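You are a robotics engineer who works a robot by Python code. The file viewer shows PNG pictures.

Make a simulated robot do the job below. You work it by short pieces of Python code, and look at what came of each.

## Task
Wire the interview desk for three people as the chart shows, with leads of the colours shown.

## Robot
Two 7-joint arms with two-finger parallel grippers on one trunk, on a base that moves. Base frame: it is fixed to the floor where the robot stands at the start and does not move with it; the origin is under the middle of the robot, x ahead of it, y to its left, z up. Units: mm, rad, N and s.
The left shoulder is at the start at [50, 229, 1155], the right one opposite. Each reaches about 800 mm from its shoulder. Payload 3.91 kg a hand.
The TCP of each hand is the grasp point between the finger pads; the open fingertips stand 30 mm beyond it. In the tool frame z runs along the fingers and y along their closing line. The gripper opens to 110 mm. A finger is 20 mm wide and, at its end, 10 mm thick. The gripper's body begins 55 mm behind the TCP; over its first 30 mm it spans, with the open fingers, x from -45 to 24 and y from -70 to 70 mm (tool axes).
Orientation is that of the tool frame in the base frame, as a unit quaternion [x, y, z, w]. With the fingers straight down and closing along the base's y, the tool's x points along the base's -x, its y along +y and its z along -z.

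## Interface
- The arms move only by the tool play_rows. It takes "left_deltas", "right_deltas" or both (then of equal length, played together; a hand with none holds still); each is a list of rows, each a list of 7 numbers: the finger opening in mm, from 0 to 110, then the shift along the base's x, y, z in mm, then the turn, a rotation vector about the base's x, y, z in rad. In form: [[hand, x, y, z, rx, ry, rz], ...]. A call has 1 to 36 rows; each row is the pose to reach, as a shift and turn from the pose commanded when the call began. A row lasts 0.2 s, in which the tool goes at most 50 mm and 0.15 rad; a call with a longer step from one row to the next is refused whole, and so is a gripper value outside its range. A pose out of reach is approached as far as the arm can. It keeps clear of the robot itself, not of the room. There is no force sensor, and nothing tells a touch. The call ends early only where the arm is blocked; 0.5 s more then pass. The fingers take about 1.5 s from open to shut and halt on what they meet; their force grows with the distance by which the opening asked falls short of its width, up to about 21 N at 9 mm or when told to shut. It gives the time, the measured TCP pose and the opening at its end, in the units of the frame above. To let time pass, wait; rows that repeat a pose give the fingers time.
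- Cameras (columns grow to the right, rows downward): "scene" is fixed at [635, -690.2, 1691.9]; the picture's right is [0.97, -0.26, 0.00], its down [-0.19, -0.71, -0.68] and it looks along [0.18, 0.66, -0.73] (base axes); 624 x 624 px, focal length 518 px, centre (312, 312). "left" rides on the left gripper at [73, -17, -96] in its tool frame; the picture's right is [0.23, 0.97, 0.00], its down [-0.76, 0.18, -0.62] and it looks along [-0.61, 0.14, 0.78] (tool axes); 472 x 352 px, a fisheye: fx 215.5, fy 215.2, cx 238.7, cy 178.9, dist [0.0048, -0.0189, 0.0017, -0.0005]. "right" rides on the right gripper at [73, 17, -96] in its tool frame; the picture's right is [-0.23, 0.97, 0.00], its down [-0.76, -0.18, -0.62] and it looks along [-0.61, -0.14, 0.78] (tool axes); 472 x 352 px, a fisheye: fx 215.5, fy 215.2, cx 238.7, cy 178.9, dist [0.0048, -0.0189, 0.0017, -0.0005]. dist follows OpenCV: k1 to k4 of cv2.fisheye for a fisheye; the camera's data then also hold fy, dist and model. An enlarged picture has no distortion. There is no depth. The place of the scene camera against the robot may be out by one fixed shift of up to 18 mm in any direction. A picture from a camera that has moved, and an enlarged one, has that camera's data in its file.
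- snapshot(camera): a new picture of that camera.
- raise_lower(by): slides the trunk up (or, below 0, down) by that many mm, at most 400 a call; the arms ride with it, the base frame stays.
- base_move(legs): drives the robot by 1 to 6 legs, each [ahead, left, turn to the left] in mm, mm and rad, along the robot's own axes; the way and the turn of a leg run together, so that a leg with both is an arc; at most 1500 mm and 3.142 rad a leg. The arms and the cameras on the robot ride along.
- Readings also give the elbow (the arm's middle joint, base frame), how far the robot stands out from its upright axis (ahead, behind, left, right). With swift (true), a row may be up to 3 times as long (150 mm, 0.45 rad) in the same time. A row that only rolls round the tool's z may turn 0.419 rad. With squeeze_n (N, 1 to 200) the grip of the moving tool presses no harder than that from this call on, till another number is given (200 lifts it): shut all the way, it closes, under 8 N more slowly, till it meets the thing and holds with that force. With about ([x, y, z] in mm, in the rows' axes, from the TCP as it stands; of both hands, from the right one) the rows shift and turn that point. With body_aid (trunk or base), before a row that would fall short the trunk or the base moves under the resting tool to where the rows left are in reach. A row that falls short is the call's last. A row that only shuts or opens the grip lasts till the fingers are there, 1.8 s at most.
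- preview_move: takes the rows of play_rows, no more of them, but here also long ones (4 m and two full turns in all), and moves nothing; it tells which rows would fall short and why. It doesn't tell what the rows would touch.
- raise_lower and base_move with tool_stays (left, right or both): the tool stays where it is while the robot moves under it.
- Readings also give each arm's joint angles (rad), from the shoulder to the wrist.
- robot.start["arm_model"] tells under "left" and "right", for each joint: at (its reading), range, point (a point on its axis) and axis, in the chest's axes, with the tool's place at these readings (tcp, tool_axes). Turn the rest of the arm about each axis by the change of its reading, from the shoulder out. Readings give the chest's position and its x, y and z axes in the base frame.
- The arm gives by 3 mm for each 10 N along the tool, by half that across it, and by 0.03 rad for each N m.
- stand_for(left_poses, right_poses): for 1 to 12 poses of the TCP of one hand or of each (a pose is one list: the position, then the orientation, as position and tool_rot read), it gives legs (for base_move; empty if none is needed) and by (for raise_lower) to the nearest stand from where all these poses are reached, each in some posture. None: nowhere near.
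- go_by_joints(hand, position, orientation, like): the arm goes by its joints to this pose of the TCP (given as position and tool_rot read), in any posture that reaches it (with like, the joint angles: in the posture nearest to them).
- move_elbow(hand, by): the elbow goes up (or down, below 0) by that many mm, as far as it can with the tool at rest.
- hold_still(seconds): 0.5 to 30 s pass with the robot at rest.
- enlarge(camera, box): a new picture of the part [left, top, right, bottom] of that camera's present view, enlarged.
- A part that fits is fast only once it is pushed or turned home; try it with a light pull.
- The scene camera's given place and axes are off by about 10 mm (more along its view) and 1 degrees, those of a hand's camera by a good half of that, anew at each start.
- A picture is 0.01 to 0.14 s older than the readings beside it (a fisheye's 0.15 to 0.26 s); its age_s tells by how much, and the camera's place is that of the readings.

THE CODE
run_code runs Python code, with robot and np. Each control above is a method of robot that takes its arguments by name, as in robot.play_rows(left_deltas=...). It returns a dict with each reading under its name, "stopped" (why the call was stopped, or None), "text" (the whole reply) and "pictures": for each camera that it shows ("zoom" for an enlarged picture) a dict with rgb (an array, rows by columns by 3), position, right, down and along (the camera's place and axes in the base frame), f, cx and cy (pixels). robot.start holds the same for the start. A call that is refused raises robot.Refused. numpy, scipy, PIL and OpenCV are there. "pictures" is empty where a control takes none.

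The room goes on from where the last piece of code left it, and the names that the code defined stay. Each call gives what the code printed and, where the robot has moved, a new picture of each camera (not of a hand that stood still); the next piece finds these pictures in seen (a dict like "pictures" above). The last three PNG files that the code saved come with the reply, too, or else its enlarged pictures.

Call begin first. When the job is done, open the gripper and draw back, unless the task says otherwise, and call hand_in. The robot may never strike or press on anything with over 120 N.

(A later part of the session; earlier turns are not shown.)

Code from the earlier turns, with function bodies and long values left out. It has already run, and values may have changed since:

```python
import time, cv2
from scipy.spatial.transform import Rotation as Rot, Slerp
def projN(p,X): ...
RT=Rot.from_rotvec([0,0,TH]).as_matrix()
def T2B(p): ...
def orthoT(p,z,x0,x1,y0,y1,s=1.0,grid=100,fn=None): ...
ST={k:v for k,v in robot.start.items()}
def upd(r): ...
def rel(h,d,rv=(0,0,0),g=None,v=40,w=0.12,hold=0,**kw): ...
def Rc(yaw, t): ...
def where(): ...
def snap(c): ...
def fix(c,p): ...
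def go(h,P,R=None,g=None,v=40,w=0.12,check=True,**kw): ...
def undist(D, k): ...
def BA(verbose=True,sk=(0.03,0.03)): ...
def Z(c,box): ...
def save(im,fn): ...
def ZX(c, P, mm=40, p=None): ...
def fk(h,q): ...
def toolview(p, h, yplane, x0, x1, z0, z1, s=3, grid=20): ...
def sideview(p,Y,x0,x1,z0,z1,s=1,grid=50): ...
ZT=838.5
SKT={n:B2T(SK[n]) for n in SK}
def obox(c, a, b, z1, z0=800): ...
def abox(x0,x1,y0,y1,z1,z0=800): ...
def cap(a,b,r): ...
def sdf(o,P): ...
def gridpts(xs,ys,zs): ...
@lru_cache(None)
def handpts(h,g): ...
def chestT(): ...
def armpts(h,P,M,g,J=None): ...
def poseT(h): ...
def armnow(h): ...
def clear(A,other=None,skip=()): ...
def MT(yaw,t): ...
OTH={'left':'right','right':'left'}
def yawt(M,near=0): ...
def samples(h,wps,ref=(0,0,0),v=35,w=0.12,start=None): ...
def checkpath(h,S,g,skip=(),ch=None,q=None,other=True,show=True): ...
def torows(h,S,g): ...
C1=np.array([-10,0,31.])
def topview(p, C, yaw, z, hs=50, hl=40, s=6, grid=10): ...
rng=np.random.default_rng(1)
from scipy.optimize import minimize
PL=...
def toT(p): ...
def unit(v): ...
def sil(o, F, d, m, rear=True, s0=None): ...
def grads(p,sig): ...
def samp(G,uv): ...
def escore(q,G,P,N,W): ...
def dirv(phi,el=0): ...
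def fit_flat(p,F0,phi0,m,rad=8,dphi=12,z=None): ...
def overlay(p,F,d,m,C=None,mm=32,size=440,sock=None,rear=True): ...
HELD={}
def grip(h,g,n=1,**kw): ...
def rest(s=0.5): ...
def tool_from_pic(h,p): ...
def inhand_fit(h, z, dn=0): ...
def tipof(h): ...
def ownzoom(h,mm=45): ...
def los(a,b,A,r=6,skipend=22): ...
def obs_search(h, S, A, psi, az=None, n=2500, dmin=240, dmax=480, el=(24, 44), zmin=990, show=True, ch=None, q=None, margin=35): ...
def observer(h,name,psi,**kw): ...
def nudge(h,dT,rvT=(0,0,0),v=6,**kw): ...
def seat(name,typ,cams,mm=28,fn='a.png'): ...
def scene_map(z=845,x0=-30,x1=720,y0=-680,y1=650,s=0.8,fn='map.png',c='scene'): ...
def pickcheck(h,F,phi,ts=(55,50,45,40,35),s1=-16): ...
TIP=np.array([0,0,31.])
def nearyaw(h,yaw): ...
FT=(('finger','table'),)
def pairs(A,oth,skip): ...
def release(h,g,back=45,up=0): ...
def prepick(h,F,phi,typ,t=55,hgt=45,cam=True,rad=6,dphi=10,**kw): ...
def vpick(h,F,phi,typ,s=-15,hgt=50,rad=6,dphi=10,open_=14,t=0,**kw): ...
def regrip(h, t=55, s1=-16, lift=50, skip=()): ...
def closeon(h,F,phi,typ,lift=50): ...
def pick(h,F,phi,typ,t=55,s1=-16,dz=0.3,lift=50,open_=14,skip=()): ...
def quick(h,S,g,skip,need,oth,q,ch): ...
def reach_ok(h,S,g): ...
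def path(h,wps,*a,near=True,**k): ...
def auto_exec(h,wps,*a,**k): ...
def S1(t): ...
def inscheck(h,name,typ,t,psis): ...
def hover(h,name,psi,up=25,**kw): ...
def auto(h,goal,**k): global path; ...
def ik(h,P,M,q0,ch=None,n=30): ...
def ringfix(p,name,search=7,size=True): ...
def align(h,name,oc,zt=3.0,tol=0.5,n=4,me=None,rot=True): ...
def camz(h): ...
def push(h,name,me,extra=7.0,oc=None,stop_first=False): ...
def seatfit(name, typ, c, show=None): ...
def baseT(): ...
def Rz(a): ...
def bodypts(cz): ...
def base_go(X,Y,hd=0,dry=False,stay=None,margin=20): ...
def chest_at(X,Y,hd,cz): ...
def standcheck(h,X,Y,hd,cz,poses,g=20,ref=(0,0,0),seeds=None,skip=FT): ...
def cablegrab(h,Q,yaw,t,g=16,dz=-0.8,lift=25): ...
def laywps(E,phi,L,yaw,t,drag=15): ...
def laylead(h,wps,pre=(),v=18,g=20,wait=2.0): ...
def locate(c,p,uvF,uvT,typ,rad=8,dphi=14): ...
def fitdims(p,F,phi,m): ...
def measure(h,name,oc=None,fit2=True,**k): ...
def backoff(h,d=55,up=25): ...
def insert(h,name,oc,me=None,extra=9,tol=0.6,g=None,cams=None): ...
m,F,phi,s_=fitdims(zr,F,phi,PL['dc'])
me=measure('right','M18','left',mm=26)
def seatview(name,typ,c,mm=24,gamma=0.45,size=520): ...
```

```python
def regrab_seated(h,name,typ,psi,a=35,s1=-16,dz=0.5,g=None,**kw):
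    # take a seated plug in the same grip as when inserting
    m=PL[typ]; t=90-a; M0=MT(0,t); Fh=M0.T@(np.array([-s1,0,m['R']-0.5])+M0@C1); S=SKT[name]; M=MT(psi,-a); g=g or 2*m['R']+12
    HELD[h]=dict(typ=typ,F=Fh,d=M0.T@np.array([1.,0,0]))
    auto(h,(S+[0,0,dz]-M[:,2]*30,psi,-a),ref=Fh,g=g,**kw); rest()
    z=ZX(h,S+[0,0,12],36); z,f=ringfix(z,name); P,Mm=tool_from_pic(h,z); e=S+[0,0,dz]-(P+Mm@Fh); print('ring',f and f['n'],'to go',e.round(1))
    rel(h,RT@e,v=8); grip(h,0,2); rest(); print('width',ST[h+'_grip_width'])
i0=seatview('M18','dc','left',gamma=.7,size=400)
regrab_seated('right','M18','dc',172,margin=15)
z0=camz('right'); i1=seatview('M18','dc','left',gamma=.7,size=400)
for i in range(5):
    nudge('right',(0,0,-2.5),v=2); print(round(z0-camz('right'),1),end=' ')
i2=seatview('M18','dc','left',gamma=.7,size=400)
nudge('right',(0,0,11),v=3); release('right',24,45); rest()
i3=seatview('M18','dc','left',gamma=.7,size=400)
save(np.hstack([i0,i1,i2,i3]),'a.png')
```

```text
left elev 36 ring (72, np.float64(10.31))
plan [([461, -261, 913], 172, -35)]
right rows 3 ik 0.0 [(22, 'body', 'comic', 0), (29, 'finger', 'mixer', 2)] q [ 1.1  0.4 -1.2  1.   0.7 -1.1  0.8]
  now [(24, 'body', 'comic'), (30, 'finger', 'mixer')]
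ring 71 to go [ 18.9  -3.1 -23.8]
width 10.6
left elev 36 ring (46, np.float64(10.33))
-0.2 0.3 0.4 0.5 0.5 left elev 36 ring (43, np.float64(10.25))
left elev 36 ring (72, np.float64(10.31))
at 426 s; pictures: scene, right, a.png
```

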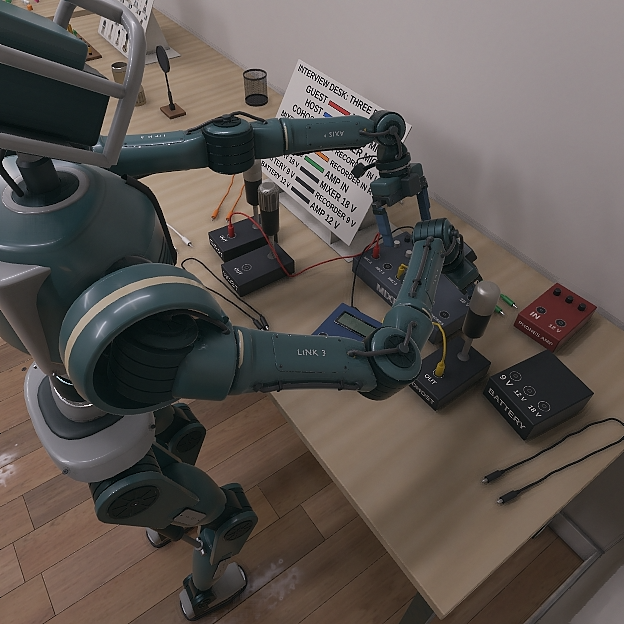

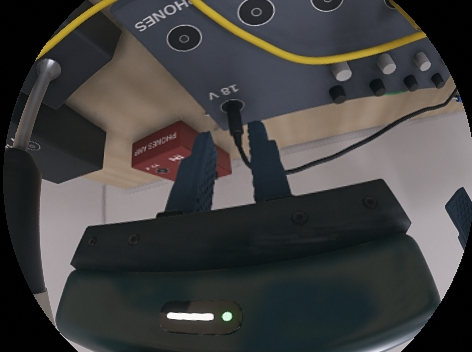

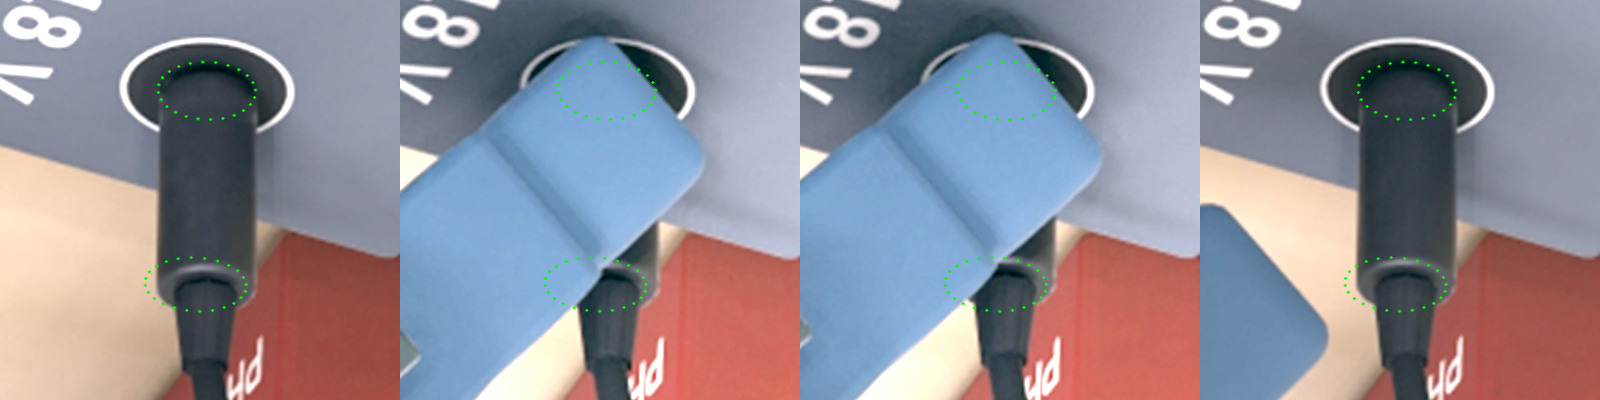

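```python
def sil2(o,F,d,m):
    P,N,W=sil(o,F,d,m,False,-9); v=unit(F-o); n=unit(np.cross(d,v)); s=np.linspace(1.5,9,7)[:,None]; rr=3.7-0.09*s; s2=np.linspace(-m['L']+1,-m['L']+8,4)[:,None]
    Ps=[P];Ns=[N];Ws=[W]
    for sg in(1,-1):
        Ps+=[F-(m['L']+s)*d+sg*rr*n,F+s2*d+sg*m['R']*n]; Ns+=[np.tile(sg*n,(11,1))]; Ws+=[np.full(11,1.2)]
    return np.vstack(Ps),np.vstack(Ns),np.concatenate(Ws)
def inhand_fit(h,z,rs=4,ry=2):
    H=HELD[h]; m=PL[H['typ']]; P,M=tool_from_pic(h,z); q=toT(z); G=grads(z,1.6); d0=H['d']; ey=np.array([0,1.,0])
    def mk(x):
        d=d0.copy(); d[1]=0.02*x[2]; return H['F']+x[0]*d0+x[1]*ey,unit(d)
    f=lambda x:-escore(q,G,*sil(q['position'],P+M@mk(x)[0],M@mk(x)[1],m,False,-22))+0.01*x[0]**2+0.03*x[2]**2
    x0=min([np.array([a,b,0.]) for a in np.arange(-rs,rs+.1,.5) for b in np.arange(-ry,ry+.1,.4)],key=f)
    r=minimize(f,x0,method='Nelder-Mead',options=dict(initial_simplex=x0+np.vstack([np.zeros(3),np.eye(3)*.3]),xatol=0.02,fatol=1e-4))
    H['F'],H['d']=mk(r.x); return r.x.round(2).tolist(),round(float(-r.fun),2)
def overlay2(p,F,d,m,C,mm,sock,side):
    im=overlay(p,None,None,m,C=C,mm=mm,sock=sock); q=toT(p); c=projN(q,C); px=q['f']/((C-q['position'])@q['along']); k=440/(2*mm*px)
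    P=(sil2(q['position'],F,d,m) if side else sil(q['position'],F,d,m,False,-22))[0]
    for u,v in (projN(q,P)-c)*k+220: cv2.circle(im,(int(round(u*8)),int(round(v*8))),7,(0,255,0),-1,cv2.LINE_AA,3)
    return im
def measure(h,name,oc=None,fit2=True,mm=None,fn='a.png',refit=True,full=True):
    H=HELD[h]; m=PL[H['typ']]; S=SKT[name]; z=ownzoom(h,42); mm=mm or (m['Lp']+m['L']+26)/2*1.05
    a=inhand_fit(h,z,3,1.2) if (refit and full) else None
    z,f=ringfix(z,name); P,M=tool_from_pic(h,z); F=P+M@H['F']; d=M@H['d']; tip=F+m['Lp']*d
    s='own %s ring %s e %s'%(a,f and (f['n'],round(float(f['r']),2)),(tip-S).round(1))
    ims=[]; C=tip+[0,0,(m['Lp']+m['L']-6)/2]; zo=None
    if oc:
        zo=ZX(oc,C,mm+6); zo,f2=ringfix(zo,name,size=False); q=toT(zo)
        if fit2 and f2 is not None:
            px=q['f']/np.linalg.norm(S-q['position']); G=grads(zo,max(1.0,0.22*px)); ry=unit(tip-toT(z)['position']); ey=M[:,1]
            def mk(x):
                dd=Rot.from_rotvec(ey*np.radians(x[1]*full)).apply(d); return tip+x[0]*ry+x[2]*ey-m['Lp']*dd,dd
            ff=lambda x:-escore(q,G,*sil2(q['position'],*mk(x),m))+(0.002 if full else 0.02)*x[0]**2+0.003*x[1]**2+0.05*x[2]**2
            x0=min([np.array([a_,b_,0.]) for a_ in (np.arange(-6,6.1,.4) if full else np.arange(-2,2.1,.3)) for b_ in (np.arange(-7,7.1,1) if full else [0])],key=ff)
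            r=minimize(ff,x0,method='Nelder-Mead',options=dict(initial_simplex=x0+np.vstack([np.zeros(3),np.eye(3)*.3]),xatol=0.02,fatol=1e-4))
            F,d=mk(r.x*[1,1,0]); tip=F+m['Lp']*d
            s+=' | side %s sc %.2f ring %s e %s'%(r.x.round(1),-r.fun,f2['n'],(tip-S).round(1))
            if full and f is not None: H['F']=M.T@(F-P); H['d']=M.T@d
        ims.append(overlay2(zo,F,d,m,C,mm,S,True))
    print(s,'axis',(d[:2]*57.3).round(1))
    ims.insert(0,overlay2(z,F,d,m,C,mm,S,False)); im=np.hstack(ims)
    if fn: save(im,fn)
    return dict(tip=tip,d=d,F=F,P=P,M=M,im=im,z=z,zo=zo,ok=f is not None)
def align(h,name,oc,zt=3.0,tol=0.5,n=4,me=None,rot=True):
    S=SKT[name]
    for i in range(n):
        if me is None: me=measure(h,name,oc,full=False)
        if not me['ok']: raise Exception('no ring')
        e=me['tip']-S; rv=np.cross(me['d'],[0,0,-1])
        if np.hypot(*e[:2])<tol and abs(e[2]-zt)<1.5 and np.linalg.norm(rv)<0.02: return me
        if np.hypot(*e[:2])>9 or np.linalg.norm(rv)>0.16: raise Exception('large error')
        k=1 if np.hypot(*e[:2])>1.5 else 0.75
        nudge(h,(-e[0]*k,-e[1]*k,zt-e[2]),rv*0.9 if (rot and np.linalg.norm(rv)>0.012) else (0,0,0)); me=None
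    return measure(h,name,oc,full=False)
regrab_seated('right','M18','dc',172,margin=15)
nudge('right',(-1.3,0,0)); nudge('right',(0,0,-10),v=2); nudge('right',(0,0,9),v=3); release('right',24,45); rest()
save(np.hstack([i3,seatview('M18','dc','left',gamma=.7,size=400),seatview('M18','dc','right',gamma=.7,size=400)]),'a.png')
```

```text
plan [([461, -261, 913], 172, -35)]
right rows 1 ik 0.0 [(24, 'body', 'comic', 0), (29, 'finger', 'mixer', 0)] q [ 1.1  0.4 -1.2  1.   0.7 -1.1  0.8]
  now [(22, 'body', 'comic'), (29, 'finger', 'mixer')]
ring 71 to go [ 18.1  -2.3 -22.6]
width 11.1
left elev 36 ring (72, np.float64(10.3))
right elev 36 ring (71, np.float64(10.17))
at 436 s; pictures: scene, right, a.png
```

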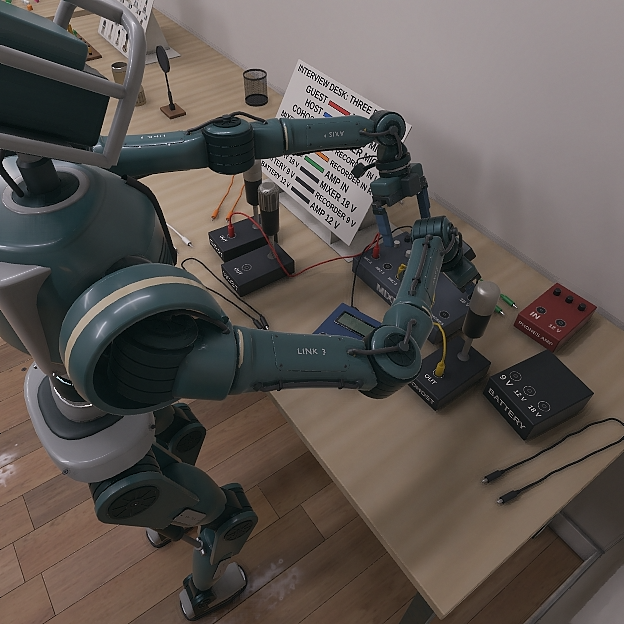

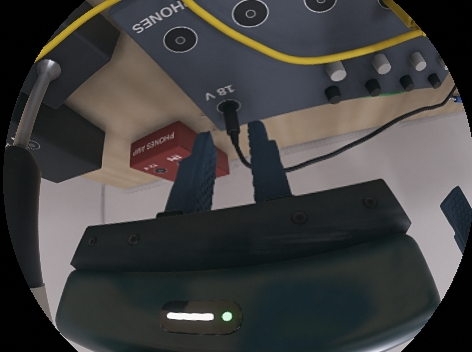

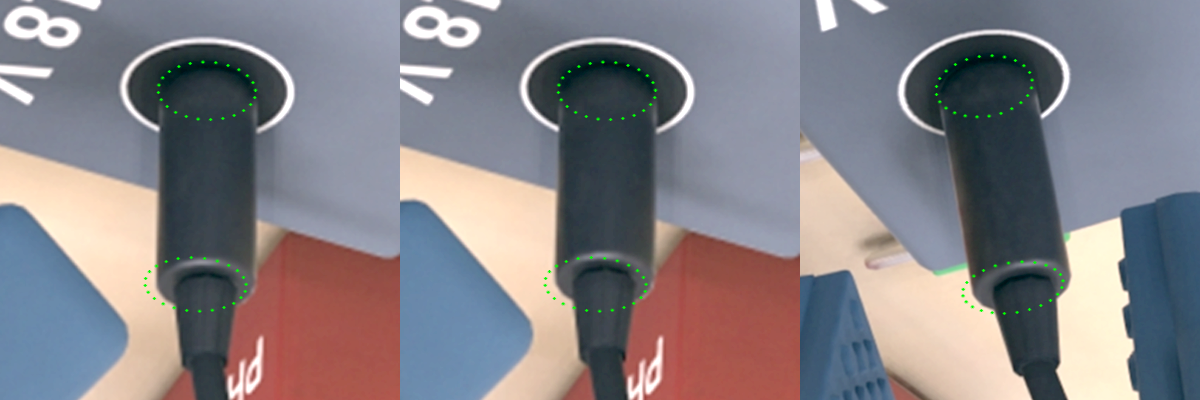

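```python
backoff('right',40,45)
auto('left',((150,150,1200),-50,35),pre=[((360,-70,1150),None,None)])
auto('right',((230,-150,1130),-10,35),g=34,pre=[((400,-220,1080),None,None)])
rest(); pr=fix('right',snap('right'))
zs=ZX('right',(380,-40,860),230); save(orthoT(zs,845,100,620,-330,170,1.5,grid=50),'a.png')
```

```text
right rows 5 ik 0.0 [(26, 'body', 'comic', 0)] q [ 1.3  0.5 -1.2  1.3  0.8 -1.4  0.9]
plan [([360, -70, 1150], None, None), ([150, 150, 1200], -410, 35)]
left rows 28 ik 0.1 [] q [ 1.9  1.3 -1.5  2.2 -1.3  1.3  0.1]
plan [([400, -220, 1080], None, None), ([230, -150, 1130], 350, 35)]
right rows 30 ik 0.0 [] q [ 1.9  0.5 -1.8  2.   1.2 -1.5 -1.4]
at 451 s; pictures: scene, right, left, a.png
```

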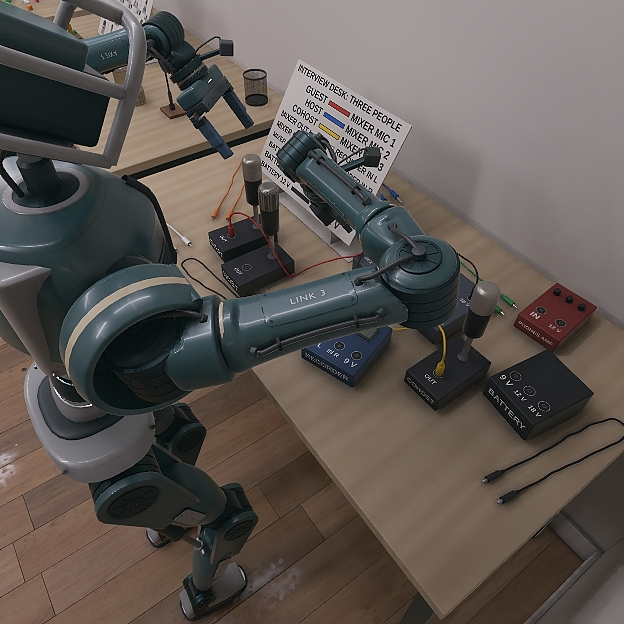

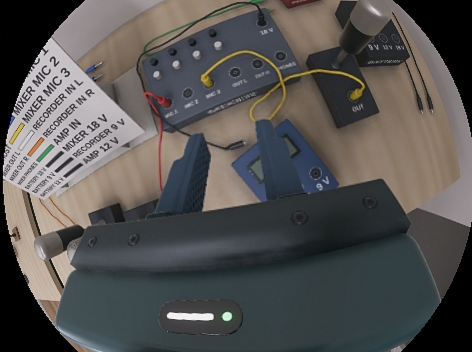

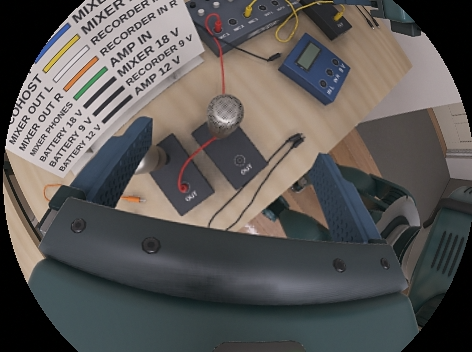

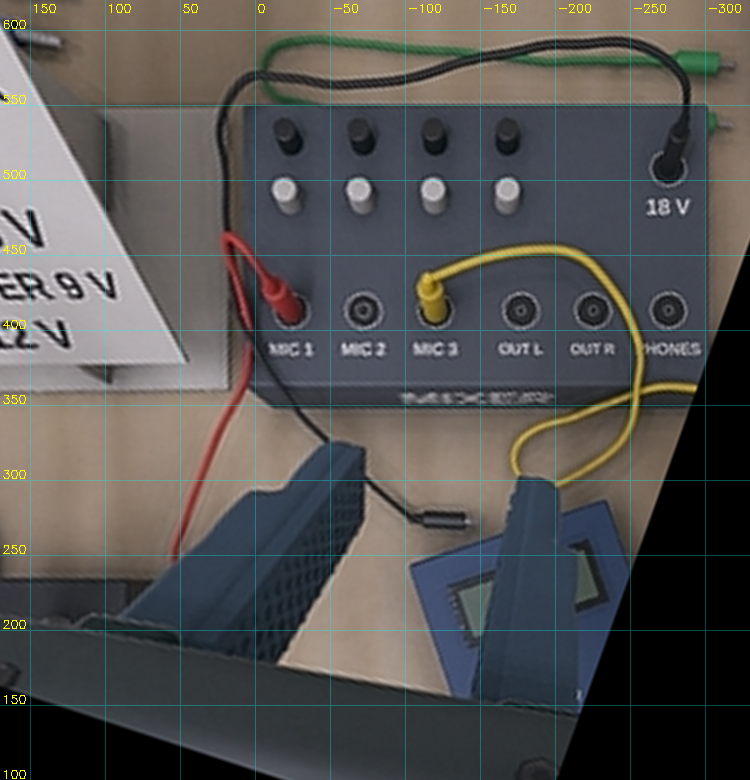

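```python
z1=ZX('right',(410,0,900),75); z2=ZX('left',(410,0,900),75)
save(np.hstack([z1['rgb'],z2['rgb']]),'a.png')
zs=ZX('right',(273,-130,845),50); F,phi,s_=fit_flat(zs,(273,-140),-90,PL['dc'],rad=8); print(F,phi,s_)
pickcheck('right',F,phi,(55,45,35,25))
```

```text
[ 273.42 -140.65  844.45] -89.01569307179408 1.1
55 [(0, 'finger', 'rec'), (7, 'body', 'mixer'), (21, 'wrist', 'hostmic')]
45 [(-1, 'finger', 'rec'), (7, 'body', 'mixer'), (37, 'body', 'table')]
35 [(-1, 'finger', 'rec'), (11, 'body', 'mixer'), (37, 'body', 'rec')]
25 [(-2, 'finger', 'rec'), (20, 'body', 'mixer'), (35, 'body', 'rec')]
at 451 s; pictures: a.png
```

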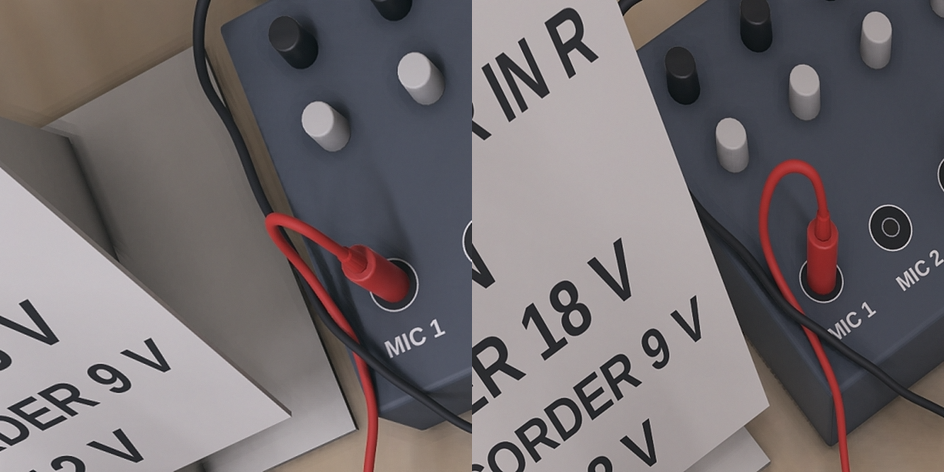

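```python
def putdown(h,wps,g=None,lift=60):
    typ=HELD[h]['typ']; path(h,wps,ref=TIP,v=20,skip=FT,margin=3); P,M=poseT(h); F=P+M@HELD[h]['F']; d=M@HELD[h]['d']
    grip(h,g or 2*PL[typ]['R']+12,2); rel(h,(0,0,lift),v=15); rest()
    z=ZX(h,F,55); F,phi,s_=fit_flat(z,F,np.degrees(np.arctan2(d[1],d[0])),PL[typ],rad=14,dphi=45); print('lies at',F.round(1),round(phi,1),s_)
    save(overlay(z,F,dirv(phi),PL[typ],mm=50),'c.png'); return F,phi
vpick('right',F,phi,'dc',open_=9,s=-14)
F,phi=putdown('right',[((278,-120,ZT+15),None,0),((285,-58,ZT+15),-15,0),((285,-55,ZT+1.5),-15,0)])
pickcheck('right',F,phi,(55,50))
```

```text
[]
Traceback (most recent call last):
  File "code78", line 7, in <module>
    vpick('right',F,phi,'dc',open_=9,s=-14)
    ~~~~~^^^^^^^^^^^^^^^^^^^^^^^^^^^^^^^^^^
  File "code38", line 4, in vpick
    auto(h,((Q[0],Q[1],ZT+hgt),phi,t),g=2*m['R']+open_,ref=TIP,post=[((Q[0],Q[1],ZT+1),phi,t)],**kw)
    ~~~~^^^^^^^^^^^^^^^^^^^^^^^^^^^^^^^^^^^^^^^^^^^^^^^^^^^^^^^^^^^^^^^^^^^^^^^^^^^^^^^^^^^^^^^^^^^^
  File "code37", line 23, in auto
    if min(p1.values())<8: raise Exception('goal clearance %s %s'%(min(p1,key=p1.get),min(p1.values())))
                           ^^^^^^^^^^^^^^^^^^^^^^^^^^^^^^^^^^^^^^^^^^^^^^^^^^^^^^^^^^^^^^^^^^^^^^^^^^^^^
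Exception: goal clearance ('finger', 'rec') 3.0
at 451 s; pictures: none, as the robot has not moved
```

```python
grip('right',21,2)
M=MT(phi,0); Q=F-14*dirv(phi); print([(round(d,1),k,n) for d,k,n in clear(armpts('right',np.array([Q[0],Q[1],ZT+1.5])-M@TIP,M,21),None,FT)[:3]])
vpick('right',F,phi,'dc',open_=9,s=-18,hgt=65)
F,phi=putdown('right',[((280,-118,ZT+15),None,0),((285,-58,ZT+15),-15,0),((285,-55,ZT+1.5),-15,0)])
pickcheck('right',F,phi,(55,50))
```

```text
[(-1.4, 'finger', 'rec'), (34.9, 'body', 'mixer'), (37.5, 'body', 'rec')]
plan [([273, -123, 904], -89, 0)]
right rows 13 ik 0.1 [(19, 'finger', 'rec', 12)] q [ 1.4  0.3 -1.7  1.3  1.5 -1.4 -0.6]
  now [(19, 'finger', 'rec'), (58, 'finger', 'mixer')]
plug [ 272.1 -138.7  844.4] -92.7 1.26
right rows 7 ik 0.0 [(1, 'finger', 'rec', 6), (35, 'body', 'mixer', 6), (38, 'body', 'rec', 6)] q [ 1.2  0.2 -1.6  1.2  1.3 -1.4 -0.6]
Traceback (most recent call last):
  File "code79", line 4, in <module>
    vpick('right',F,phi,'dc',open_=9,s=-18,hgt=65)
    ~~~~~^^^^^^^^^^^^^^^^^^^^^^^^^^^^^^^^^^^^^^^^^
  File "code38", line 9, in vpick
    path(h,[((Q[0],Q[1],ZT+20),yw,t),((Q[0],Q[1],ZT+1.5+10*abs(np.sin(np.radians(t)))),yw,t)],ref=TIP,v=10,skip=FT,margin=3)
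    ~~~~^^^^^^^^^^^^^^^^^^^^^^^^^^^^^^^^^^^^^^^^^^^^^^^^^^^^^^^^^^^^^^^^^^^^^^^^^^^^^^^^^^^^^^^^^^^^^^^^^^^^^^^^^^^^^^^^^^^^
  File "code40", line 9, in path
    return _path(h,out,*a,**k)
  File "code22", line 104, in path
    if bad: raise Exception('clearance %s'%bad)
            ^^^^^^^^^^^^^^^^^^^^^^^^^^^^^^^^^^^
Exception: clearance [(1, 'finger', 'rec', 6)]
at 455 s; pictures: scene, right, a.png
```

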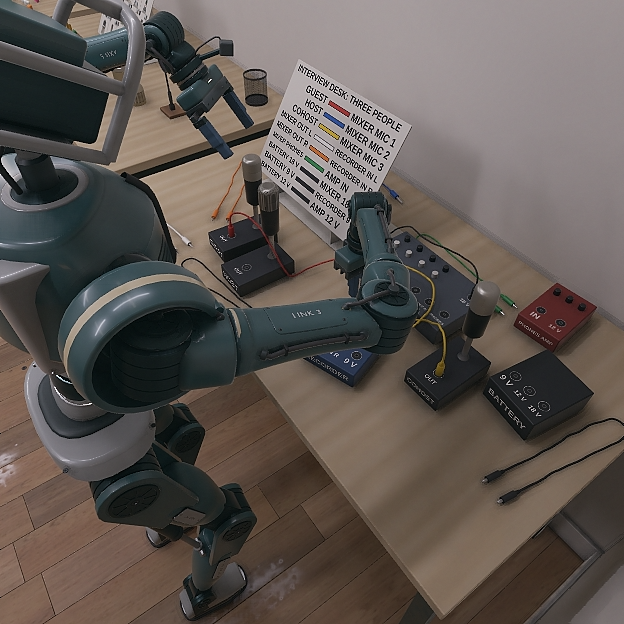

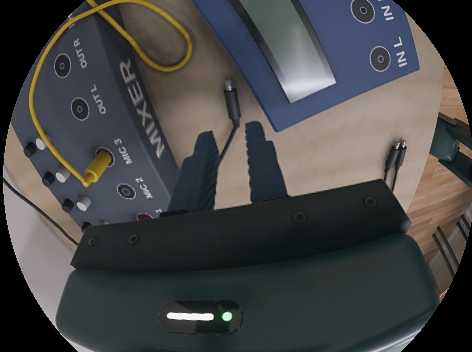

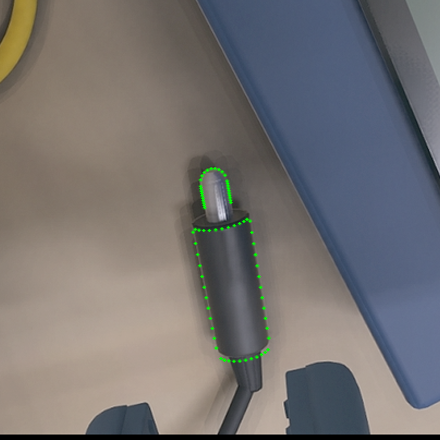

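```python
def vgrab(h,F,phi,typ,yaw=None,s=-15,off=(0,0),g=None,margin=3):
    Q=F+s*dirv(phi)+np.array([off[0],off[1],0]); yaw=phi if yaw is None else yaw
    path(h,[((Q[0],Q[1],ZT+55),yaw,0),((Q[0],Q[1],ZT+1.5),yaw,0)],g=g,ref=TIP,v=10,skip=FT,margin=margin)
    grip(h,0,2); print('width',ST[h+'_grip_width'])
    HELD[h]=dict(typ=typ,F=np.array([-s,0,31-(PL[typ]['R']-1.5)]),d=np.array([1.,0,0]))
F=np.array([272.1,-138.7,844.4]); phi=-92.7
vgrab('right',F,phi,'dc',yaw=-86,s=-19,off=(2,0))
F,phi=putdown('right',[((280,-116,ZT+15),None,0),((285,-58,ZT+15),-15,0),((285,-55,ZT+1.5),-15,0)])
pickcheck('right',F,phi,(55,50))
```

```text
right rows 8 ik 0.0 [(3, 'finger', 'rec', 6), (35, 'body', 'mixer', 7), (38, 'body', 'rec', 7)] q [ 1.2  0.2 -1.6  1.1  1.3 -1.4 -0.7]
  now [(3, 'finger', 'rec'), (35, 'body', 'mixer')]
width 10.9
right rows 13 ik 0.0 [(19, 'finger', 'rec', 0), (38, 'body', 'chart', 12), (38, 'body', 'rec', 12)] q [ 1.2 -0.  -1.6  0.9  1.3 -1.4 -2. ]
lies at [284.5 -59.5 844.4] -44.8 1.09
55 [(-11, 'wrist', 'hostmic'), (1, 'body', 'hostbase'), (3, 'wrist', 'hoststem')]
50 [(-12, 'wrist', 'hostmic'), (6, 'wrist', 'hoststem'), (12, 'body', 'hostbase')]
at 464 s; pictures: scene, right, c.png
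```

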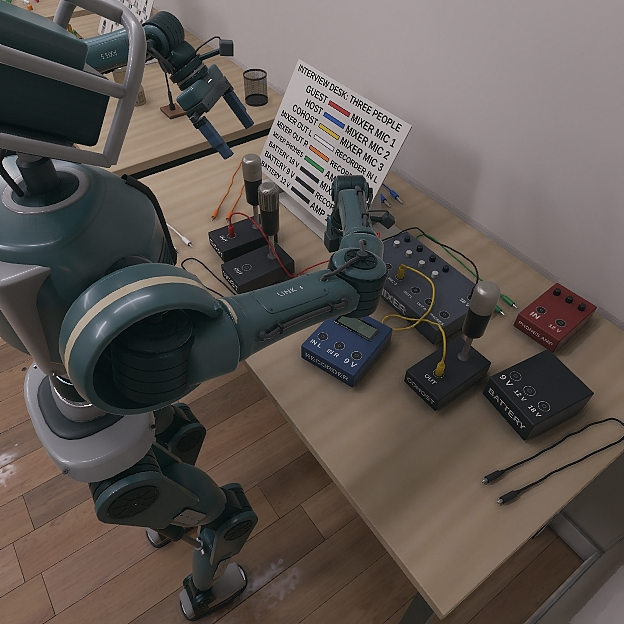

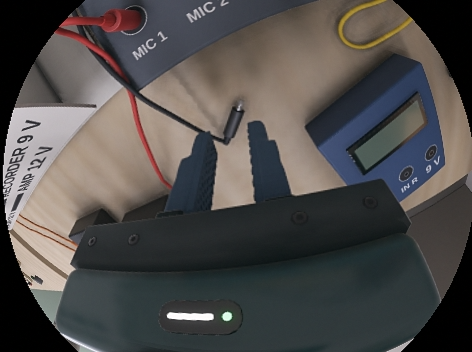

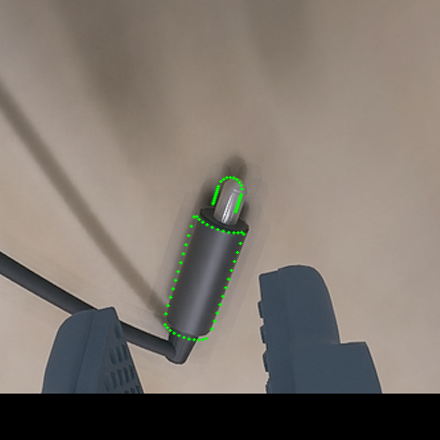

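```python
def flip(h,P,yaw,t,like,dry=False):
    M=MT(yaw,t); q,e,J=ik(h,np.array(P,float),M,like,n=80); q0=np.array(ST[h+'_joint angles']); cp,cM=chestT(); worst=(1e9,); oth=armnow(OTH[h])
    for s in np.linspace(0,1,25):
        pp,R,pts,_=fk(h,q0+s*(q-q0)); worst=min(worst,clear(armpts(h,cp+cM@pp,cM@R,ST[h+'_grip_width'],cp+pts@cM.T),oth)[0])
    print('flip to',q.round(2),'err',round(e,1),'clear',worst)
    if dry: return
    if e>1 or worst[0]<70: raise Exception('flip not safe')
    r=upd(robot.go_by_joints(hand=h,position=[float(x) for x in T2B(P)],orientation=[float(x) for x in Rc(yaw,t).as_quat()],like=[float(x) for x in q]))
    if r['stopped']: print(r['text'])
    where()
FB2,pB2=F.copy(),phi
path('right',[((250,-100,1080),None,10),((130,-230,1200),0,30)])
flip('right',(130,-230,1200),60,0,[1.7,0.5,-1.5,1.9,-1.4,1.6,0.3])
```

```text
right rows 12 ik 0.0 [] q [ 2.1  0.9 -1.6  2.3  1.6 -1.6 -1.7]
flip to [ 1.99  0.77 -1.54  1.97 -1.16  1.74  0.2 ] err 0.0 clear (145.40710542358187, 'finger', 'otherarm')
left T [ 149.6  151.6 1200.9] z [ 0.37 -0.44 -0.82] x [ 0.53 -0.63  0.57] g 110.1 elb [ -99.  452. 1252.] q [ 1.72  1.32 -1.26  2.2  -1.3   1.3   0.07]
right T [ 130.3 -230.6 1199.6] z [ 0.  0. -1.] x [0.5  0.87 0.  ] g 23.8 elb [  17. -504. 1322.] q [ 1.97  0.77 -1.51  1.97 -1.17  1.76  0.2 ]
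base T [-247.  -72.] hd -0.4 chest z 1229.6 t 471.7
at 472 s; pictures: scene, right
```

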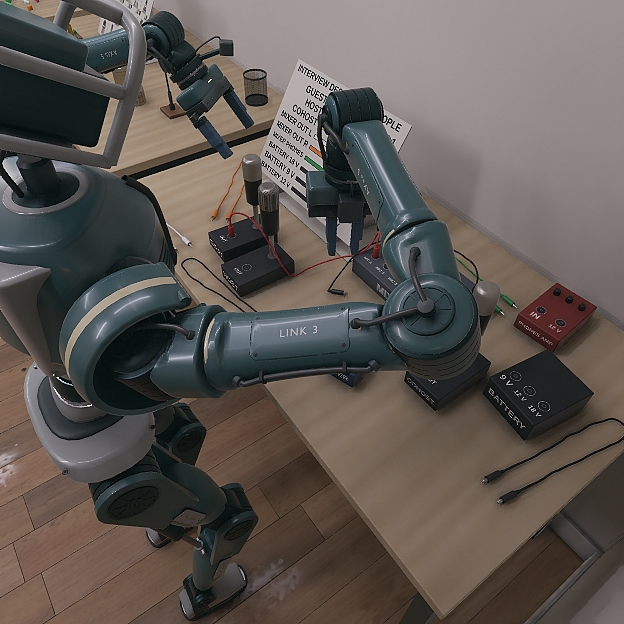

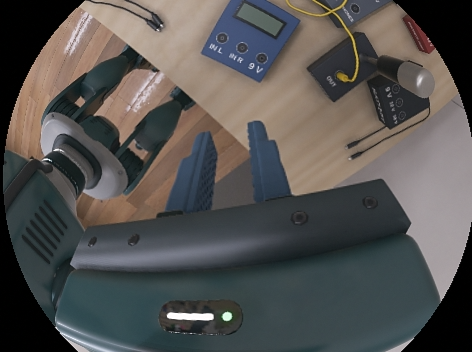

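```python
C2=np.array([10,0,31.])
def fit3d(ps,F,d,m,free_z=True):
    Q=[toT(p) for p in ps]; Gs=[grads(p,max(0.9,0.25*q['f']/np.linalg.norm(F-q['position']))) for p,q in zip(ps,Q)]
    ph=np.degrees(np.arctan2(d[1],d[0])); el=np.degrees(np.arcsin(d[2]))
    f=lambda x:-np.mean([escore(q,G,*sil(q['position'],F+x[:3],dirv(ph+x[3],el+x[4]),m)) for q,G in zip(Q,Gs)])
    best=None
    for k in range(25):
        x0=rng.normal(0,1,5)*[1.5,1.5,1.5,3,4]*(k>0)
        r=minimize(f,x0,method='Nelder-Mead',options=dict(initial_simplex=x0+np.vstack([np.zeros(5),np.diag([1,1,1,2,3])]),xatol=0.05,fatol=1e-3))
        if best is None or r.fun<best.fun: best=r
    x=best.x; return F+x[:3],ph+x[3],el+x[4],-best.fun
zs=ZX('scene',FB2,50); F,phi,s_=fit_flat(zs,FB2,pB2,PL['dc'],rad=6,dphi=20); print(F,phi,s_)
for t in(-15,-25):
    M=MT(phi+180,t); Q=F-16*dirv(phi); print(t,[(round(d),k,n) for d,k,n in clear(armpts('right',np.array([Q[0],Q[1],ZT])-M@C2,M,26),None,FT)[:3]])
    for psi in(0,15):
        M=MT(psi,90+t); P=SKT['B18']+[0,0,15]-M@np.array([0,0,26.]); print('  ins',psi,[(round(d),k,n) for d,k,n in clear(armpts('right',P,M,12),None,(('finger','bat'),))[:3]])
Q=F-20*dirv(phi)
auto('right',((Q[0],Q[1],ZT+50),phi+180,-20),g=28,ref=C2,post=[((Q[0],Q[1],ZT),phi+180,-20)],box=((150,-200,1000),(300,-30,1150)))
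rest(); zr=ZX('right',F,45); F3_,ph3,el3,s_=fit3d([zs,zr],F,dirv(phi),PL['dc']); print(F3_,ph3,el3,s_)
save(np.hstack([overlay(p_,F3_,dirv(ph3,el3),PL['dc'],mm=40) for p_ in(zs,zr)]),'a.png'); where()
```

```text
[284.97 -60.16 844.45] -40.34868256244833 1.21
-15 [(37, 'cam', 'hostmic'), (38, 'finger', 'rec'), (41, 'body', 'rec')]
  ins 0 [(43, 'body', 'bat'), (53, 'body', 'table'), (63, 'body', 'cobase')]
  ins 15 [(41, 'body', 'bat'), (53, 'body', 'table'), (64, 'finger', 'table')]
-25 [(29, 'cam', 'hostmic'), (33, 'wrist', 'hostmic'), (36, 'cam', 'hoststem')]
  ins 0 [(48, 'body', 'bat'), (64, 'finger', 'table'), (69, 'body', 'table')]
  ins 15 [(46, 'body', 'bat'), (64, 'finger', 'table'), (69, 'body', 'table')]
plan [([270, -47, 888], 140, -20)]
right rows 12 ik 0.1 [(27, 'cam', 'hostmic', 11), (39, 'finger', 'rec', 10)] q [ 1.5 -0.1 -1.9  1.2 -1.9  1.4 -1.1]
[285.44 -60.43 844.86] -46.87913377420048 0.3758015693433151 1.2943932047320184
left T [ 149.7  151.6 1200.7] z [ 0.37 -0.44 -0.82] x [ 0.53 -0.63  0.57] g 110.1 elb [ -99.  452. 1252.] q [ 1.72  1.32 -1.26  2.2  -1.3   1.3   0.07]
right T [269.6 -45.1 922. ] z [ 0.26 -0.22 -0.94] x [-0.72  0.61 -0.34] g 27.9 elb [ 110. -265. 1199.] q [ 1.48 -0.06 -1.9   1.19 -1.86  1.38 -1.1 ]
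base T [-247.  -72.] hd -0.4 chest z 1229.6 t 475.1
at 475 s; pictures: scene, right, a.png
```

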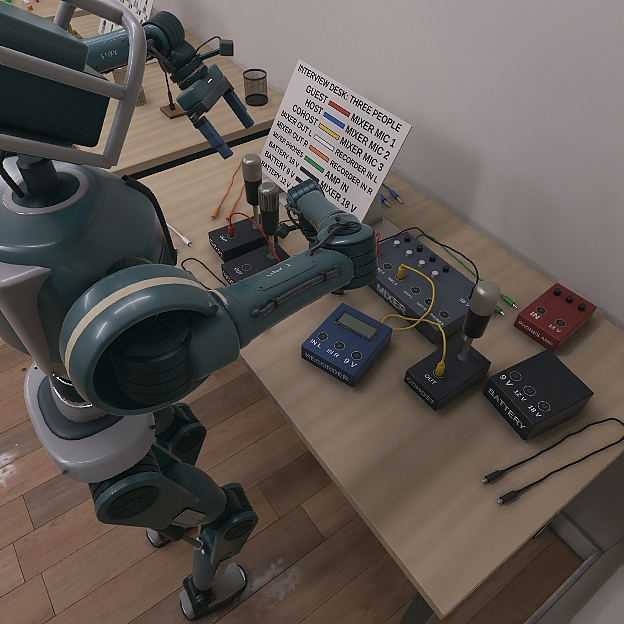

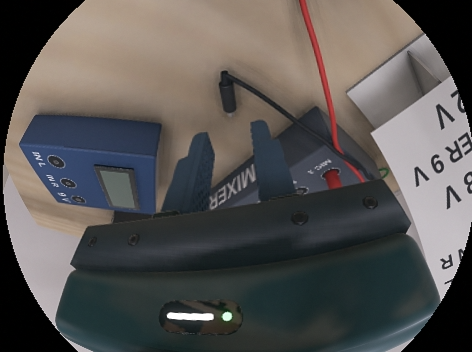

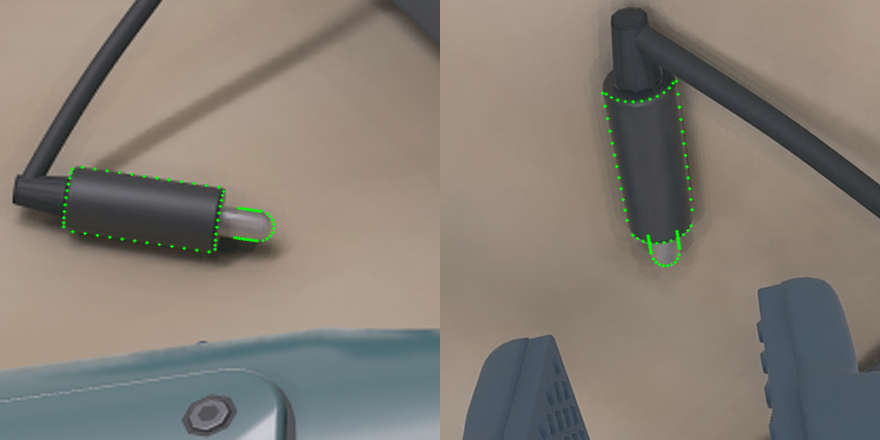

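```python
def pickB(h,F,phi,typ,t=-10,open_=11,lift=45,sC1=-4.5,skip=()):
    m=PL[typ]; yaw=nearyaw(h,phi+180); Q=F+(sC1-20*np.cos(np.radians(t)))*dirv(phi); g=2*m['R']+open_; sk=FT+tuple(skip)
    path(h,[((Q[0],Q[1],ZT+35),yaw,t)],g=g,ref=C2,v=20,skip=sk,margin=3)
    path(h,[((Q[0],Q[1],ZT+0.5),yaw,t)],g=g,ref=C2,v=6,skip=sk,margin=3)
    grip(h,0,2); w0=ST[h+'_grip_width']; rest()
    z=ZX(h,F,45); P,M=tool_from_pic(h,z)
    F2,ph2,s_=fit_flat(z,F,phi,m,rad=4,dphi=3); print('fit',F2.round(1),round(ph2,1),s_)
    HELD[h]=dict(typ=typ,F=M.T@(F2-P),d=M.T@dirv(ph2)); i0=overlay(z,F2,dirv(ph2),m)
    rel(h,(0,0,lift),v=15); rest(); z=ownzoom(h); P,M=tool_from_pic(h,z); H=HELD[h]
    print('width',w0,ST[h+'_grip_width'],'F',H['F'].round(1),'d',H['d'].round(3))
    save(np.hstack([i0,overlay(z,P+M@H['F'],M@H['d'],m)]),'b.png')
F,phi,s_=fit_flat(zr,F3_,ph3,PL['dc'],rad=2,dphi=6); print(F,phi,s_)
pickB('right',F,phi,'dc')
```

```text
[285.62 -60.59 844.45] -46.793278048063385 1.01
right rows 2 ik 0.0 [(28, 'cam', 'hostmic', 0)] q [ 1.4 -0.  -1.8  1.1 -1.8  1.4 -1.2]
right rows 6 ik 0.0 [(33, 'cam', 'hostmic', 0)] q [ 1.3 -0.1 -1.8  1.  -1.8  1.3 -1.2]
fit [282.4 -59.6 844.4] -50.9 0.74
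width 10.8 10.8 F [-10.9  -1.3  29.6] d [-0.98 -0.08  0.17]
at 481 s; pictures: scene, right, b.png
```

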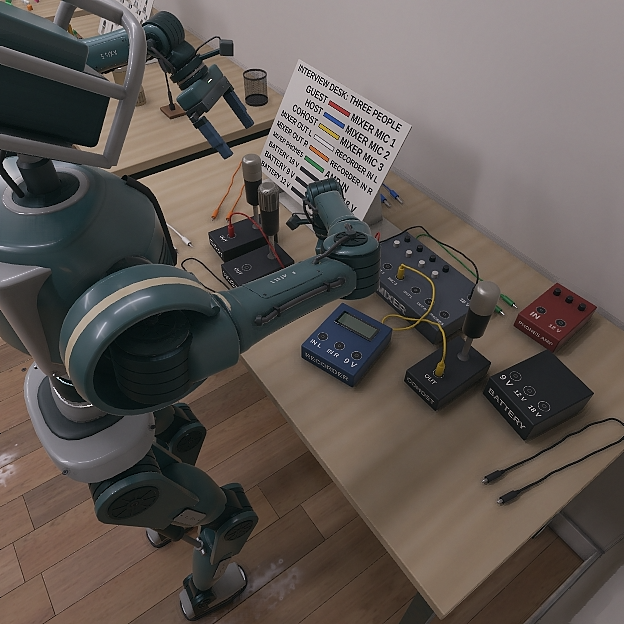

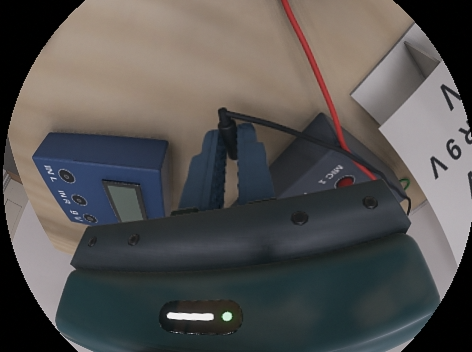

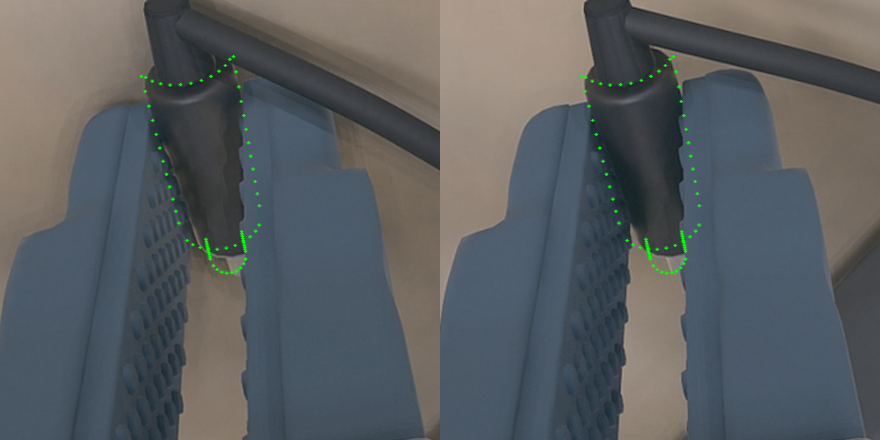

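```python
HELD['right']['F']=np.array([-14.0,0.35,29.8]); HELD['right']['d']=np.array([-0.985,0,0.174])
S=SKT['B18']; T=tipof('right')
wps=[((300,-50,990),125,0),((335,-45,1130),90,25),((400,-100,1300),50,55),((470,-280,1300),20,70),((470,-470,1200),12,78),((400,-530,1020),12,80),(S+[0,0,30],12,80)]
path('right',wps,ref=T,dry=True)
path('right',wps[:3],ref=T,v=25); rest(1); where()
```

```text
right rows 42 ik 0.2 [(34, 'cam', 'hostmic', 0)] q [ 0.2  0.9 -0.2  1.3 -0.9  0.3 -1.4]
every row is in reach
right rows 21 ik 0.0 [(33, 'cam', 'hostmic', 0)] q [ 1.9  0.4 -1.4  1.1 -1.3  1.  -0.1]
left T [ 148.8  151.1 1201.5] z [ 0.37 -0.44 -0.82] x [ 0.53 -0.63  0.57] g 110.1 elb [ -99.  452. 1252.] q [ 1.72  1.32 -1.26  2.2  -1.3   1.3   0.07]
right T [ 392.  -109.9 1338.1] z [ 0.52  0.63 -0.58] x [0.37 0.44 0.82] g 10.8 elb [  86. -398. 1312.] q [ 1.82  0.38 -1.25  1.09 -1.43  1.09 -0.12]
base T [-247.  -72.] hd -0.4 chest z 1229.6 t 486.5
at 487 s; pictures: scene, right
```

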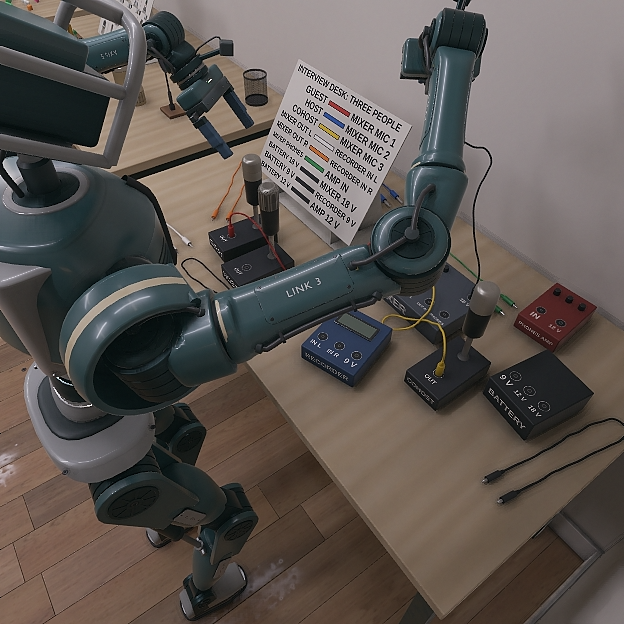

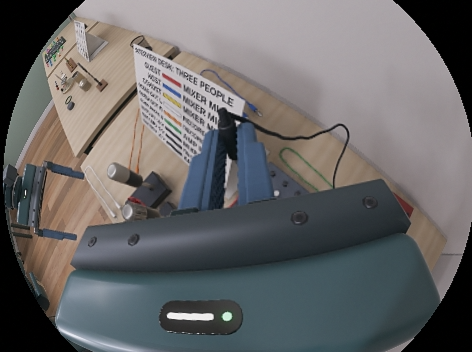

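```python
path('right',wps[3:],ref=T,v=25); rest(1); where()
out=obs_search('left',S,armnow('right'),192,az=(112,140),dmax=560,el=(24,42))
```

```text
right rows 31 ik 0.2 [] q [ 0.2  0.9 -0.2  1.3 -0.9  0.3 -1.4]
left T [ 148.8  151.1 1201.5] z [ 0.37 -0.44 -0.82] x [ 0.53 -0.63  0.57] g 110.1 elb [ -99.  452. 1252.] q [ 1.72  1.32 -1.26  2.2  -1.3   1.3   0.07]
right T [ 348.  -533.8  954.3] z [ 0.96  0.2  -0.18] x [0.17 0.04 0.98] g 10.8 elb [-130. -527. 1032.] q [ 0.24  0.84 -0.2   1.28 -0.97  0.3  -1.35]
base T [-247.  -72.] hd -0.4 chest z 1231.0 t 494.4
obs 6.1 [ 183. -344. 1022.] [278.  68. 127.  34. 372.]
obs 6.3 [ 211. -325. 1040.] [291.  55. 123.  39. 378.]
obs 6.7 [ 301. -308. 1075.] [133. -63. 118.  24. 366.]
at 494 s; pictures: scene, right
```

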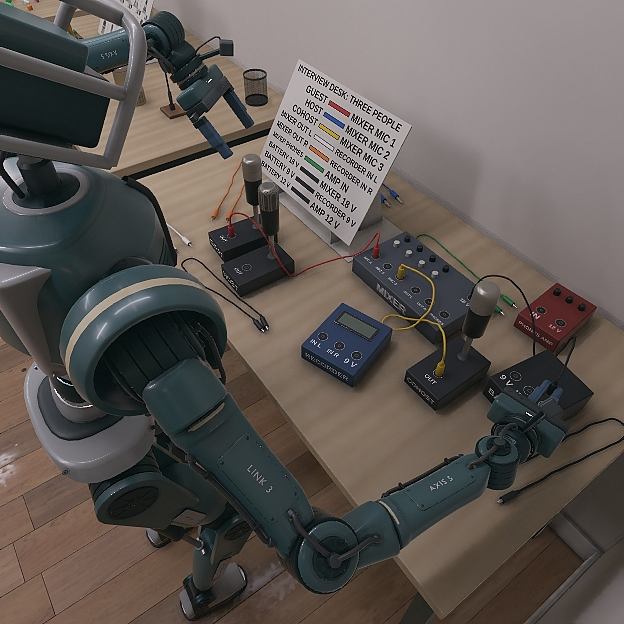

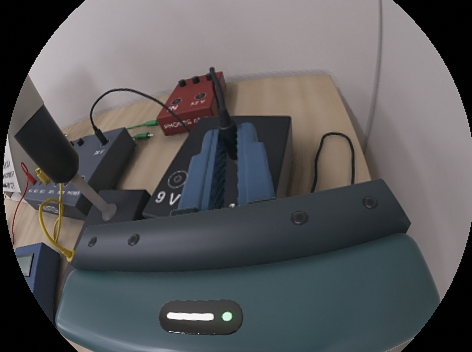

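```python
_measureA=measure
OWN={}
def measure(h,name,oc=None,fit2=True,mm=None,fn='a.png',refit=True,full=True):
    H=HELD[h]
    if H['d'][0]>0: return _measureA(h,name,oc,fit2,mm,fn,refit,full)
    m=PL[H['typ']]; S=SKT[name]; mm=mm or (m['Lp']+m['L']+26)/2*1.05; on=OWN.get(name,name)
    z=ZX(h,(SKT[on]+S)/2+[0,0,8],np.linalg.norm(SKT[on]-S)/2+32); z,f=ringfix(z,on); P,M=tool_from_pic(h,z); F=P+M@H['F']; d=M@H['d']; tip=F+m['Lp']*d
    s='own ring %s e %s'%(f and (f['n'],round(float(f['r']),2)),(tip-S).round(1)); ims=[]; C=tip+[0,0,(m['Lp']+m['L']-6)/2]; zo=None
    if oc:
        zo=ZX(oc,C,mm+6); zo,f2=ringfix(zo,name,size=False); q=toT(zo)
        if fit2 and f2 is not None:
            px=q['f']/np.linalg.norm(S-q['position']); G=grads(zo,max(1.0,0.22*px)); ey=M[:,1]; en=np.cross(ey,d)
            def mk(x):
                dd=Rot.from_rotvec(ey*np.radians(x[1]*full)).apply(d); return tip+x[0]*en+x[2]*d-m['Lp']*dd,dd
            k=0.002 if full else 0.03
            ff=lambda x:-escore(q,G,*sil2(q['position'],*mk(x),m))+k*x[0]**2+0.003*x[1]**2+k*x[2]**2
            R_=4 if full else 1.6
            x0=min([np.array([a_,b_,c_]) for a_ in np.arange(-R_,R_+.1,.4) for b_ in (np.arange(-6,6.1,1.5) if full else [0]) for c_ in np.arange(-R_,R_+.1,.8)],key=ff)
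            r=minimize(ff,x0,method='Nelder-Mead',options=dict(initial_simplex=x0+np.vstack([np.zeros(3),np.eye(3)*.3]),xatol=0.02,fatol=1e-4))
            F,d=mk(r.x); tip=F+m['Lp']*d
            s+=' | side %s sc %.2f ring %s e %s'%(r.x.round(1),-r.fun,f2['n'],(tip-S).round(1))
            if full and f is not None: H['F']=M.T@(F-P); H['d']=M.T@d
        ims.append(overlay2(zo,F,d,m,C,mm,S,True))
    print(s,'axis',(d[:2]*57.3).round(1))
    ims.insert(0,overlay2(z,F,d,m,C,mm,S,True)); im=np.hstack(ims)
    if fn: save(im,fn)
    return dict(tip=tip,d=d,F=F,P=P,M=M,im=im,z=z,zo=zo,ok=f is not None)
OWN['B18']='B9'
nudge('right',(0,0,-18))
x=observer('left','B18',192,az=(112,130),dmax=500,el=(24,36)); rest()
me=measure('right','B18','left')
```

```text
obs 6.1 [ 185. -320. 1021.] [273.  58. 125.  35. 376.]
obs 6.2 [ 177. -326. 1018.] [287.  58. 128.  34. 381.]
obs 6.5 [ 221. -205. 1088.] [287.  59. 112.  35. 491.]
plan [([158, 68, 1173], -58, 42), ([99, -241, 1133], -78, 58), ([185, -320, 1021], -87, 58)]
left rows 14 ik 0.2 [] q [ 1.3 -0.  -1.6  1.4 -1.7  0.5 -0.2]
own ring (90, 10.24) e [0.1 4.1 8.4] | side [ 0.8 -0.5 -0.6] sc 0.76 ring 86 e [0.8 4.3 9. ] axis [-0.5 -0.2]
at 500 s; pictures: scene, right, left, a.png
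```

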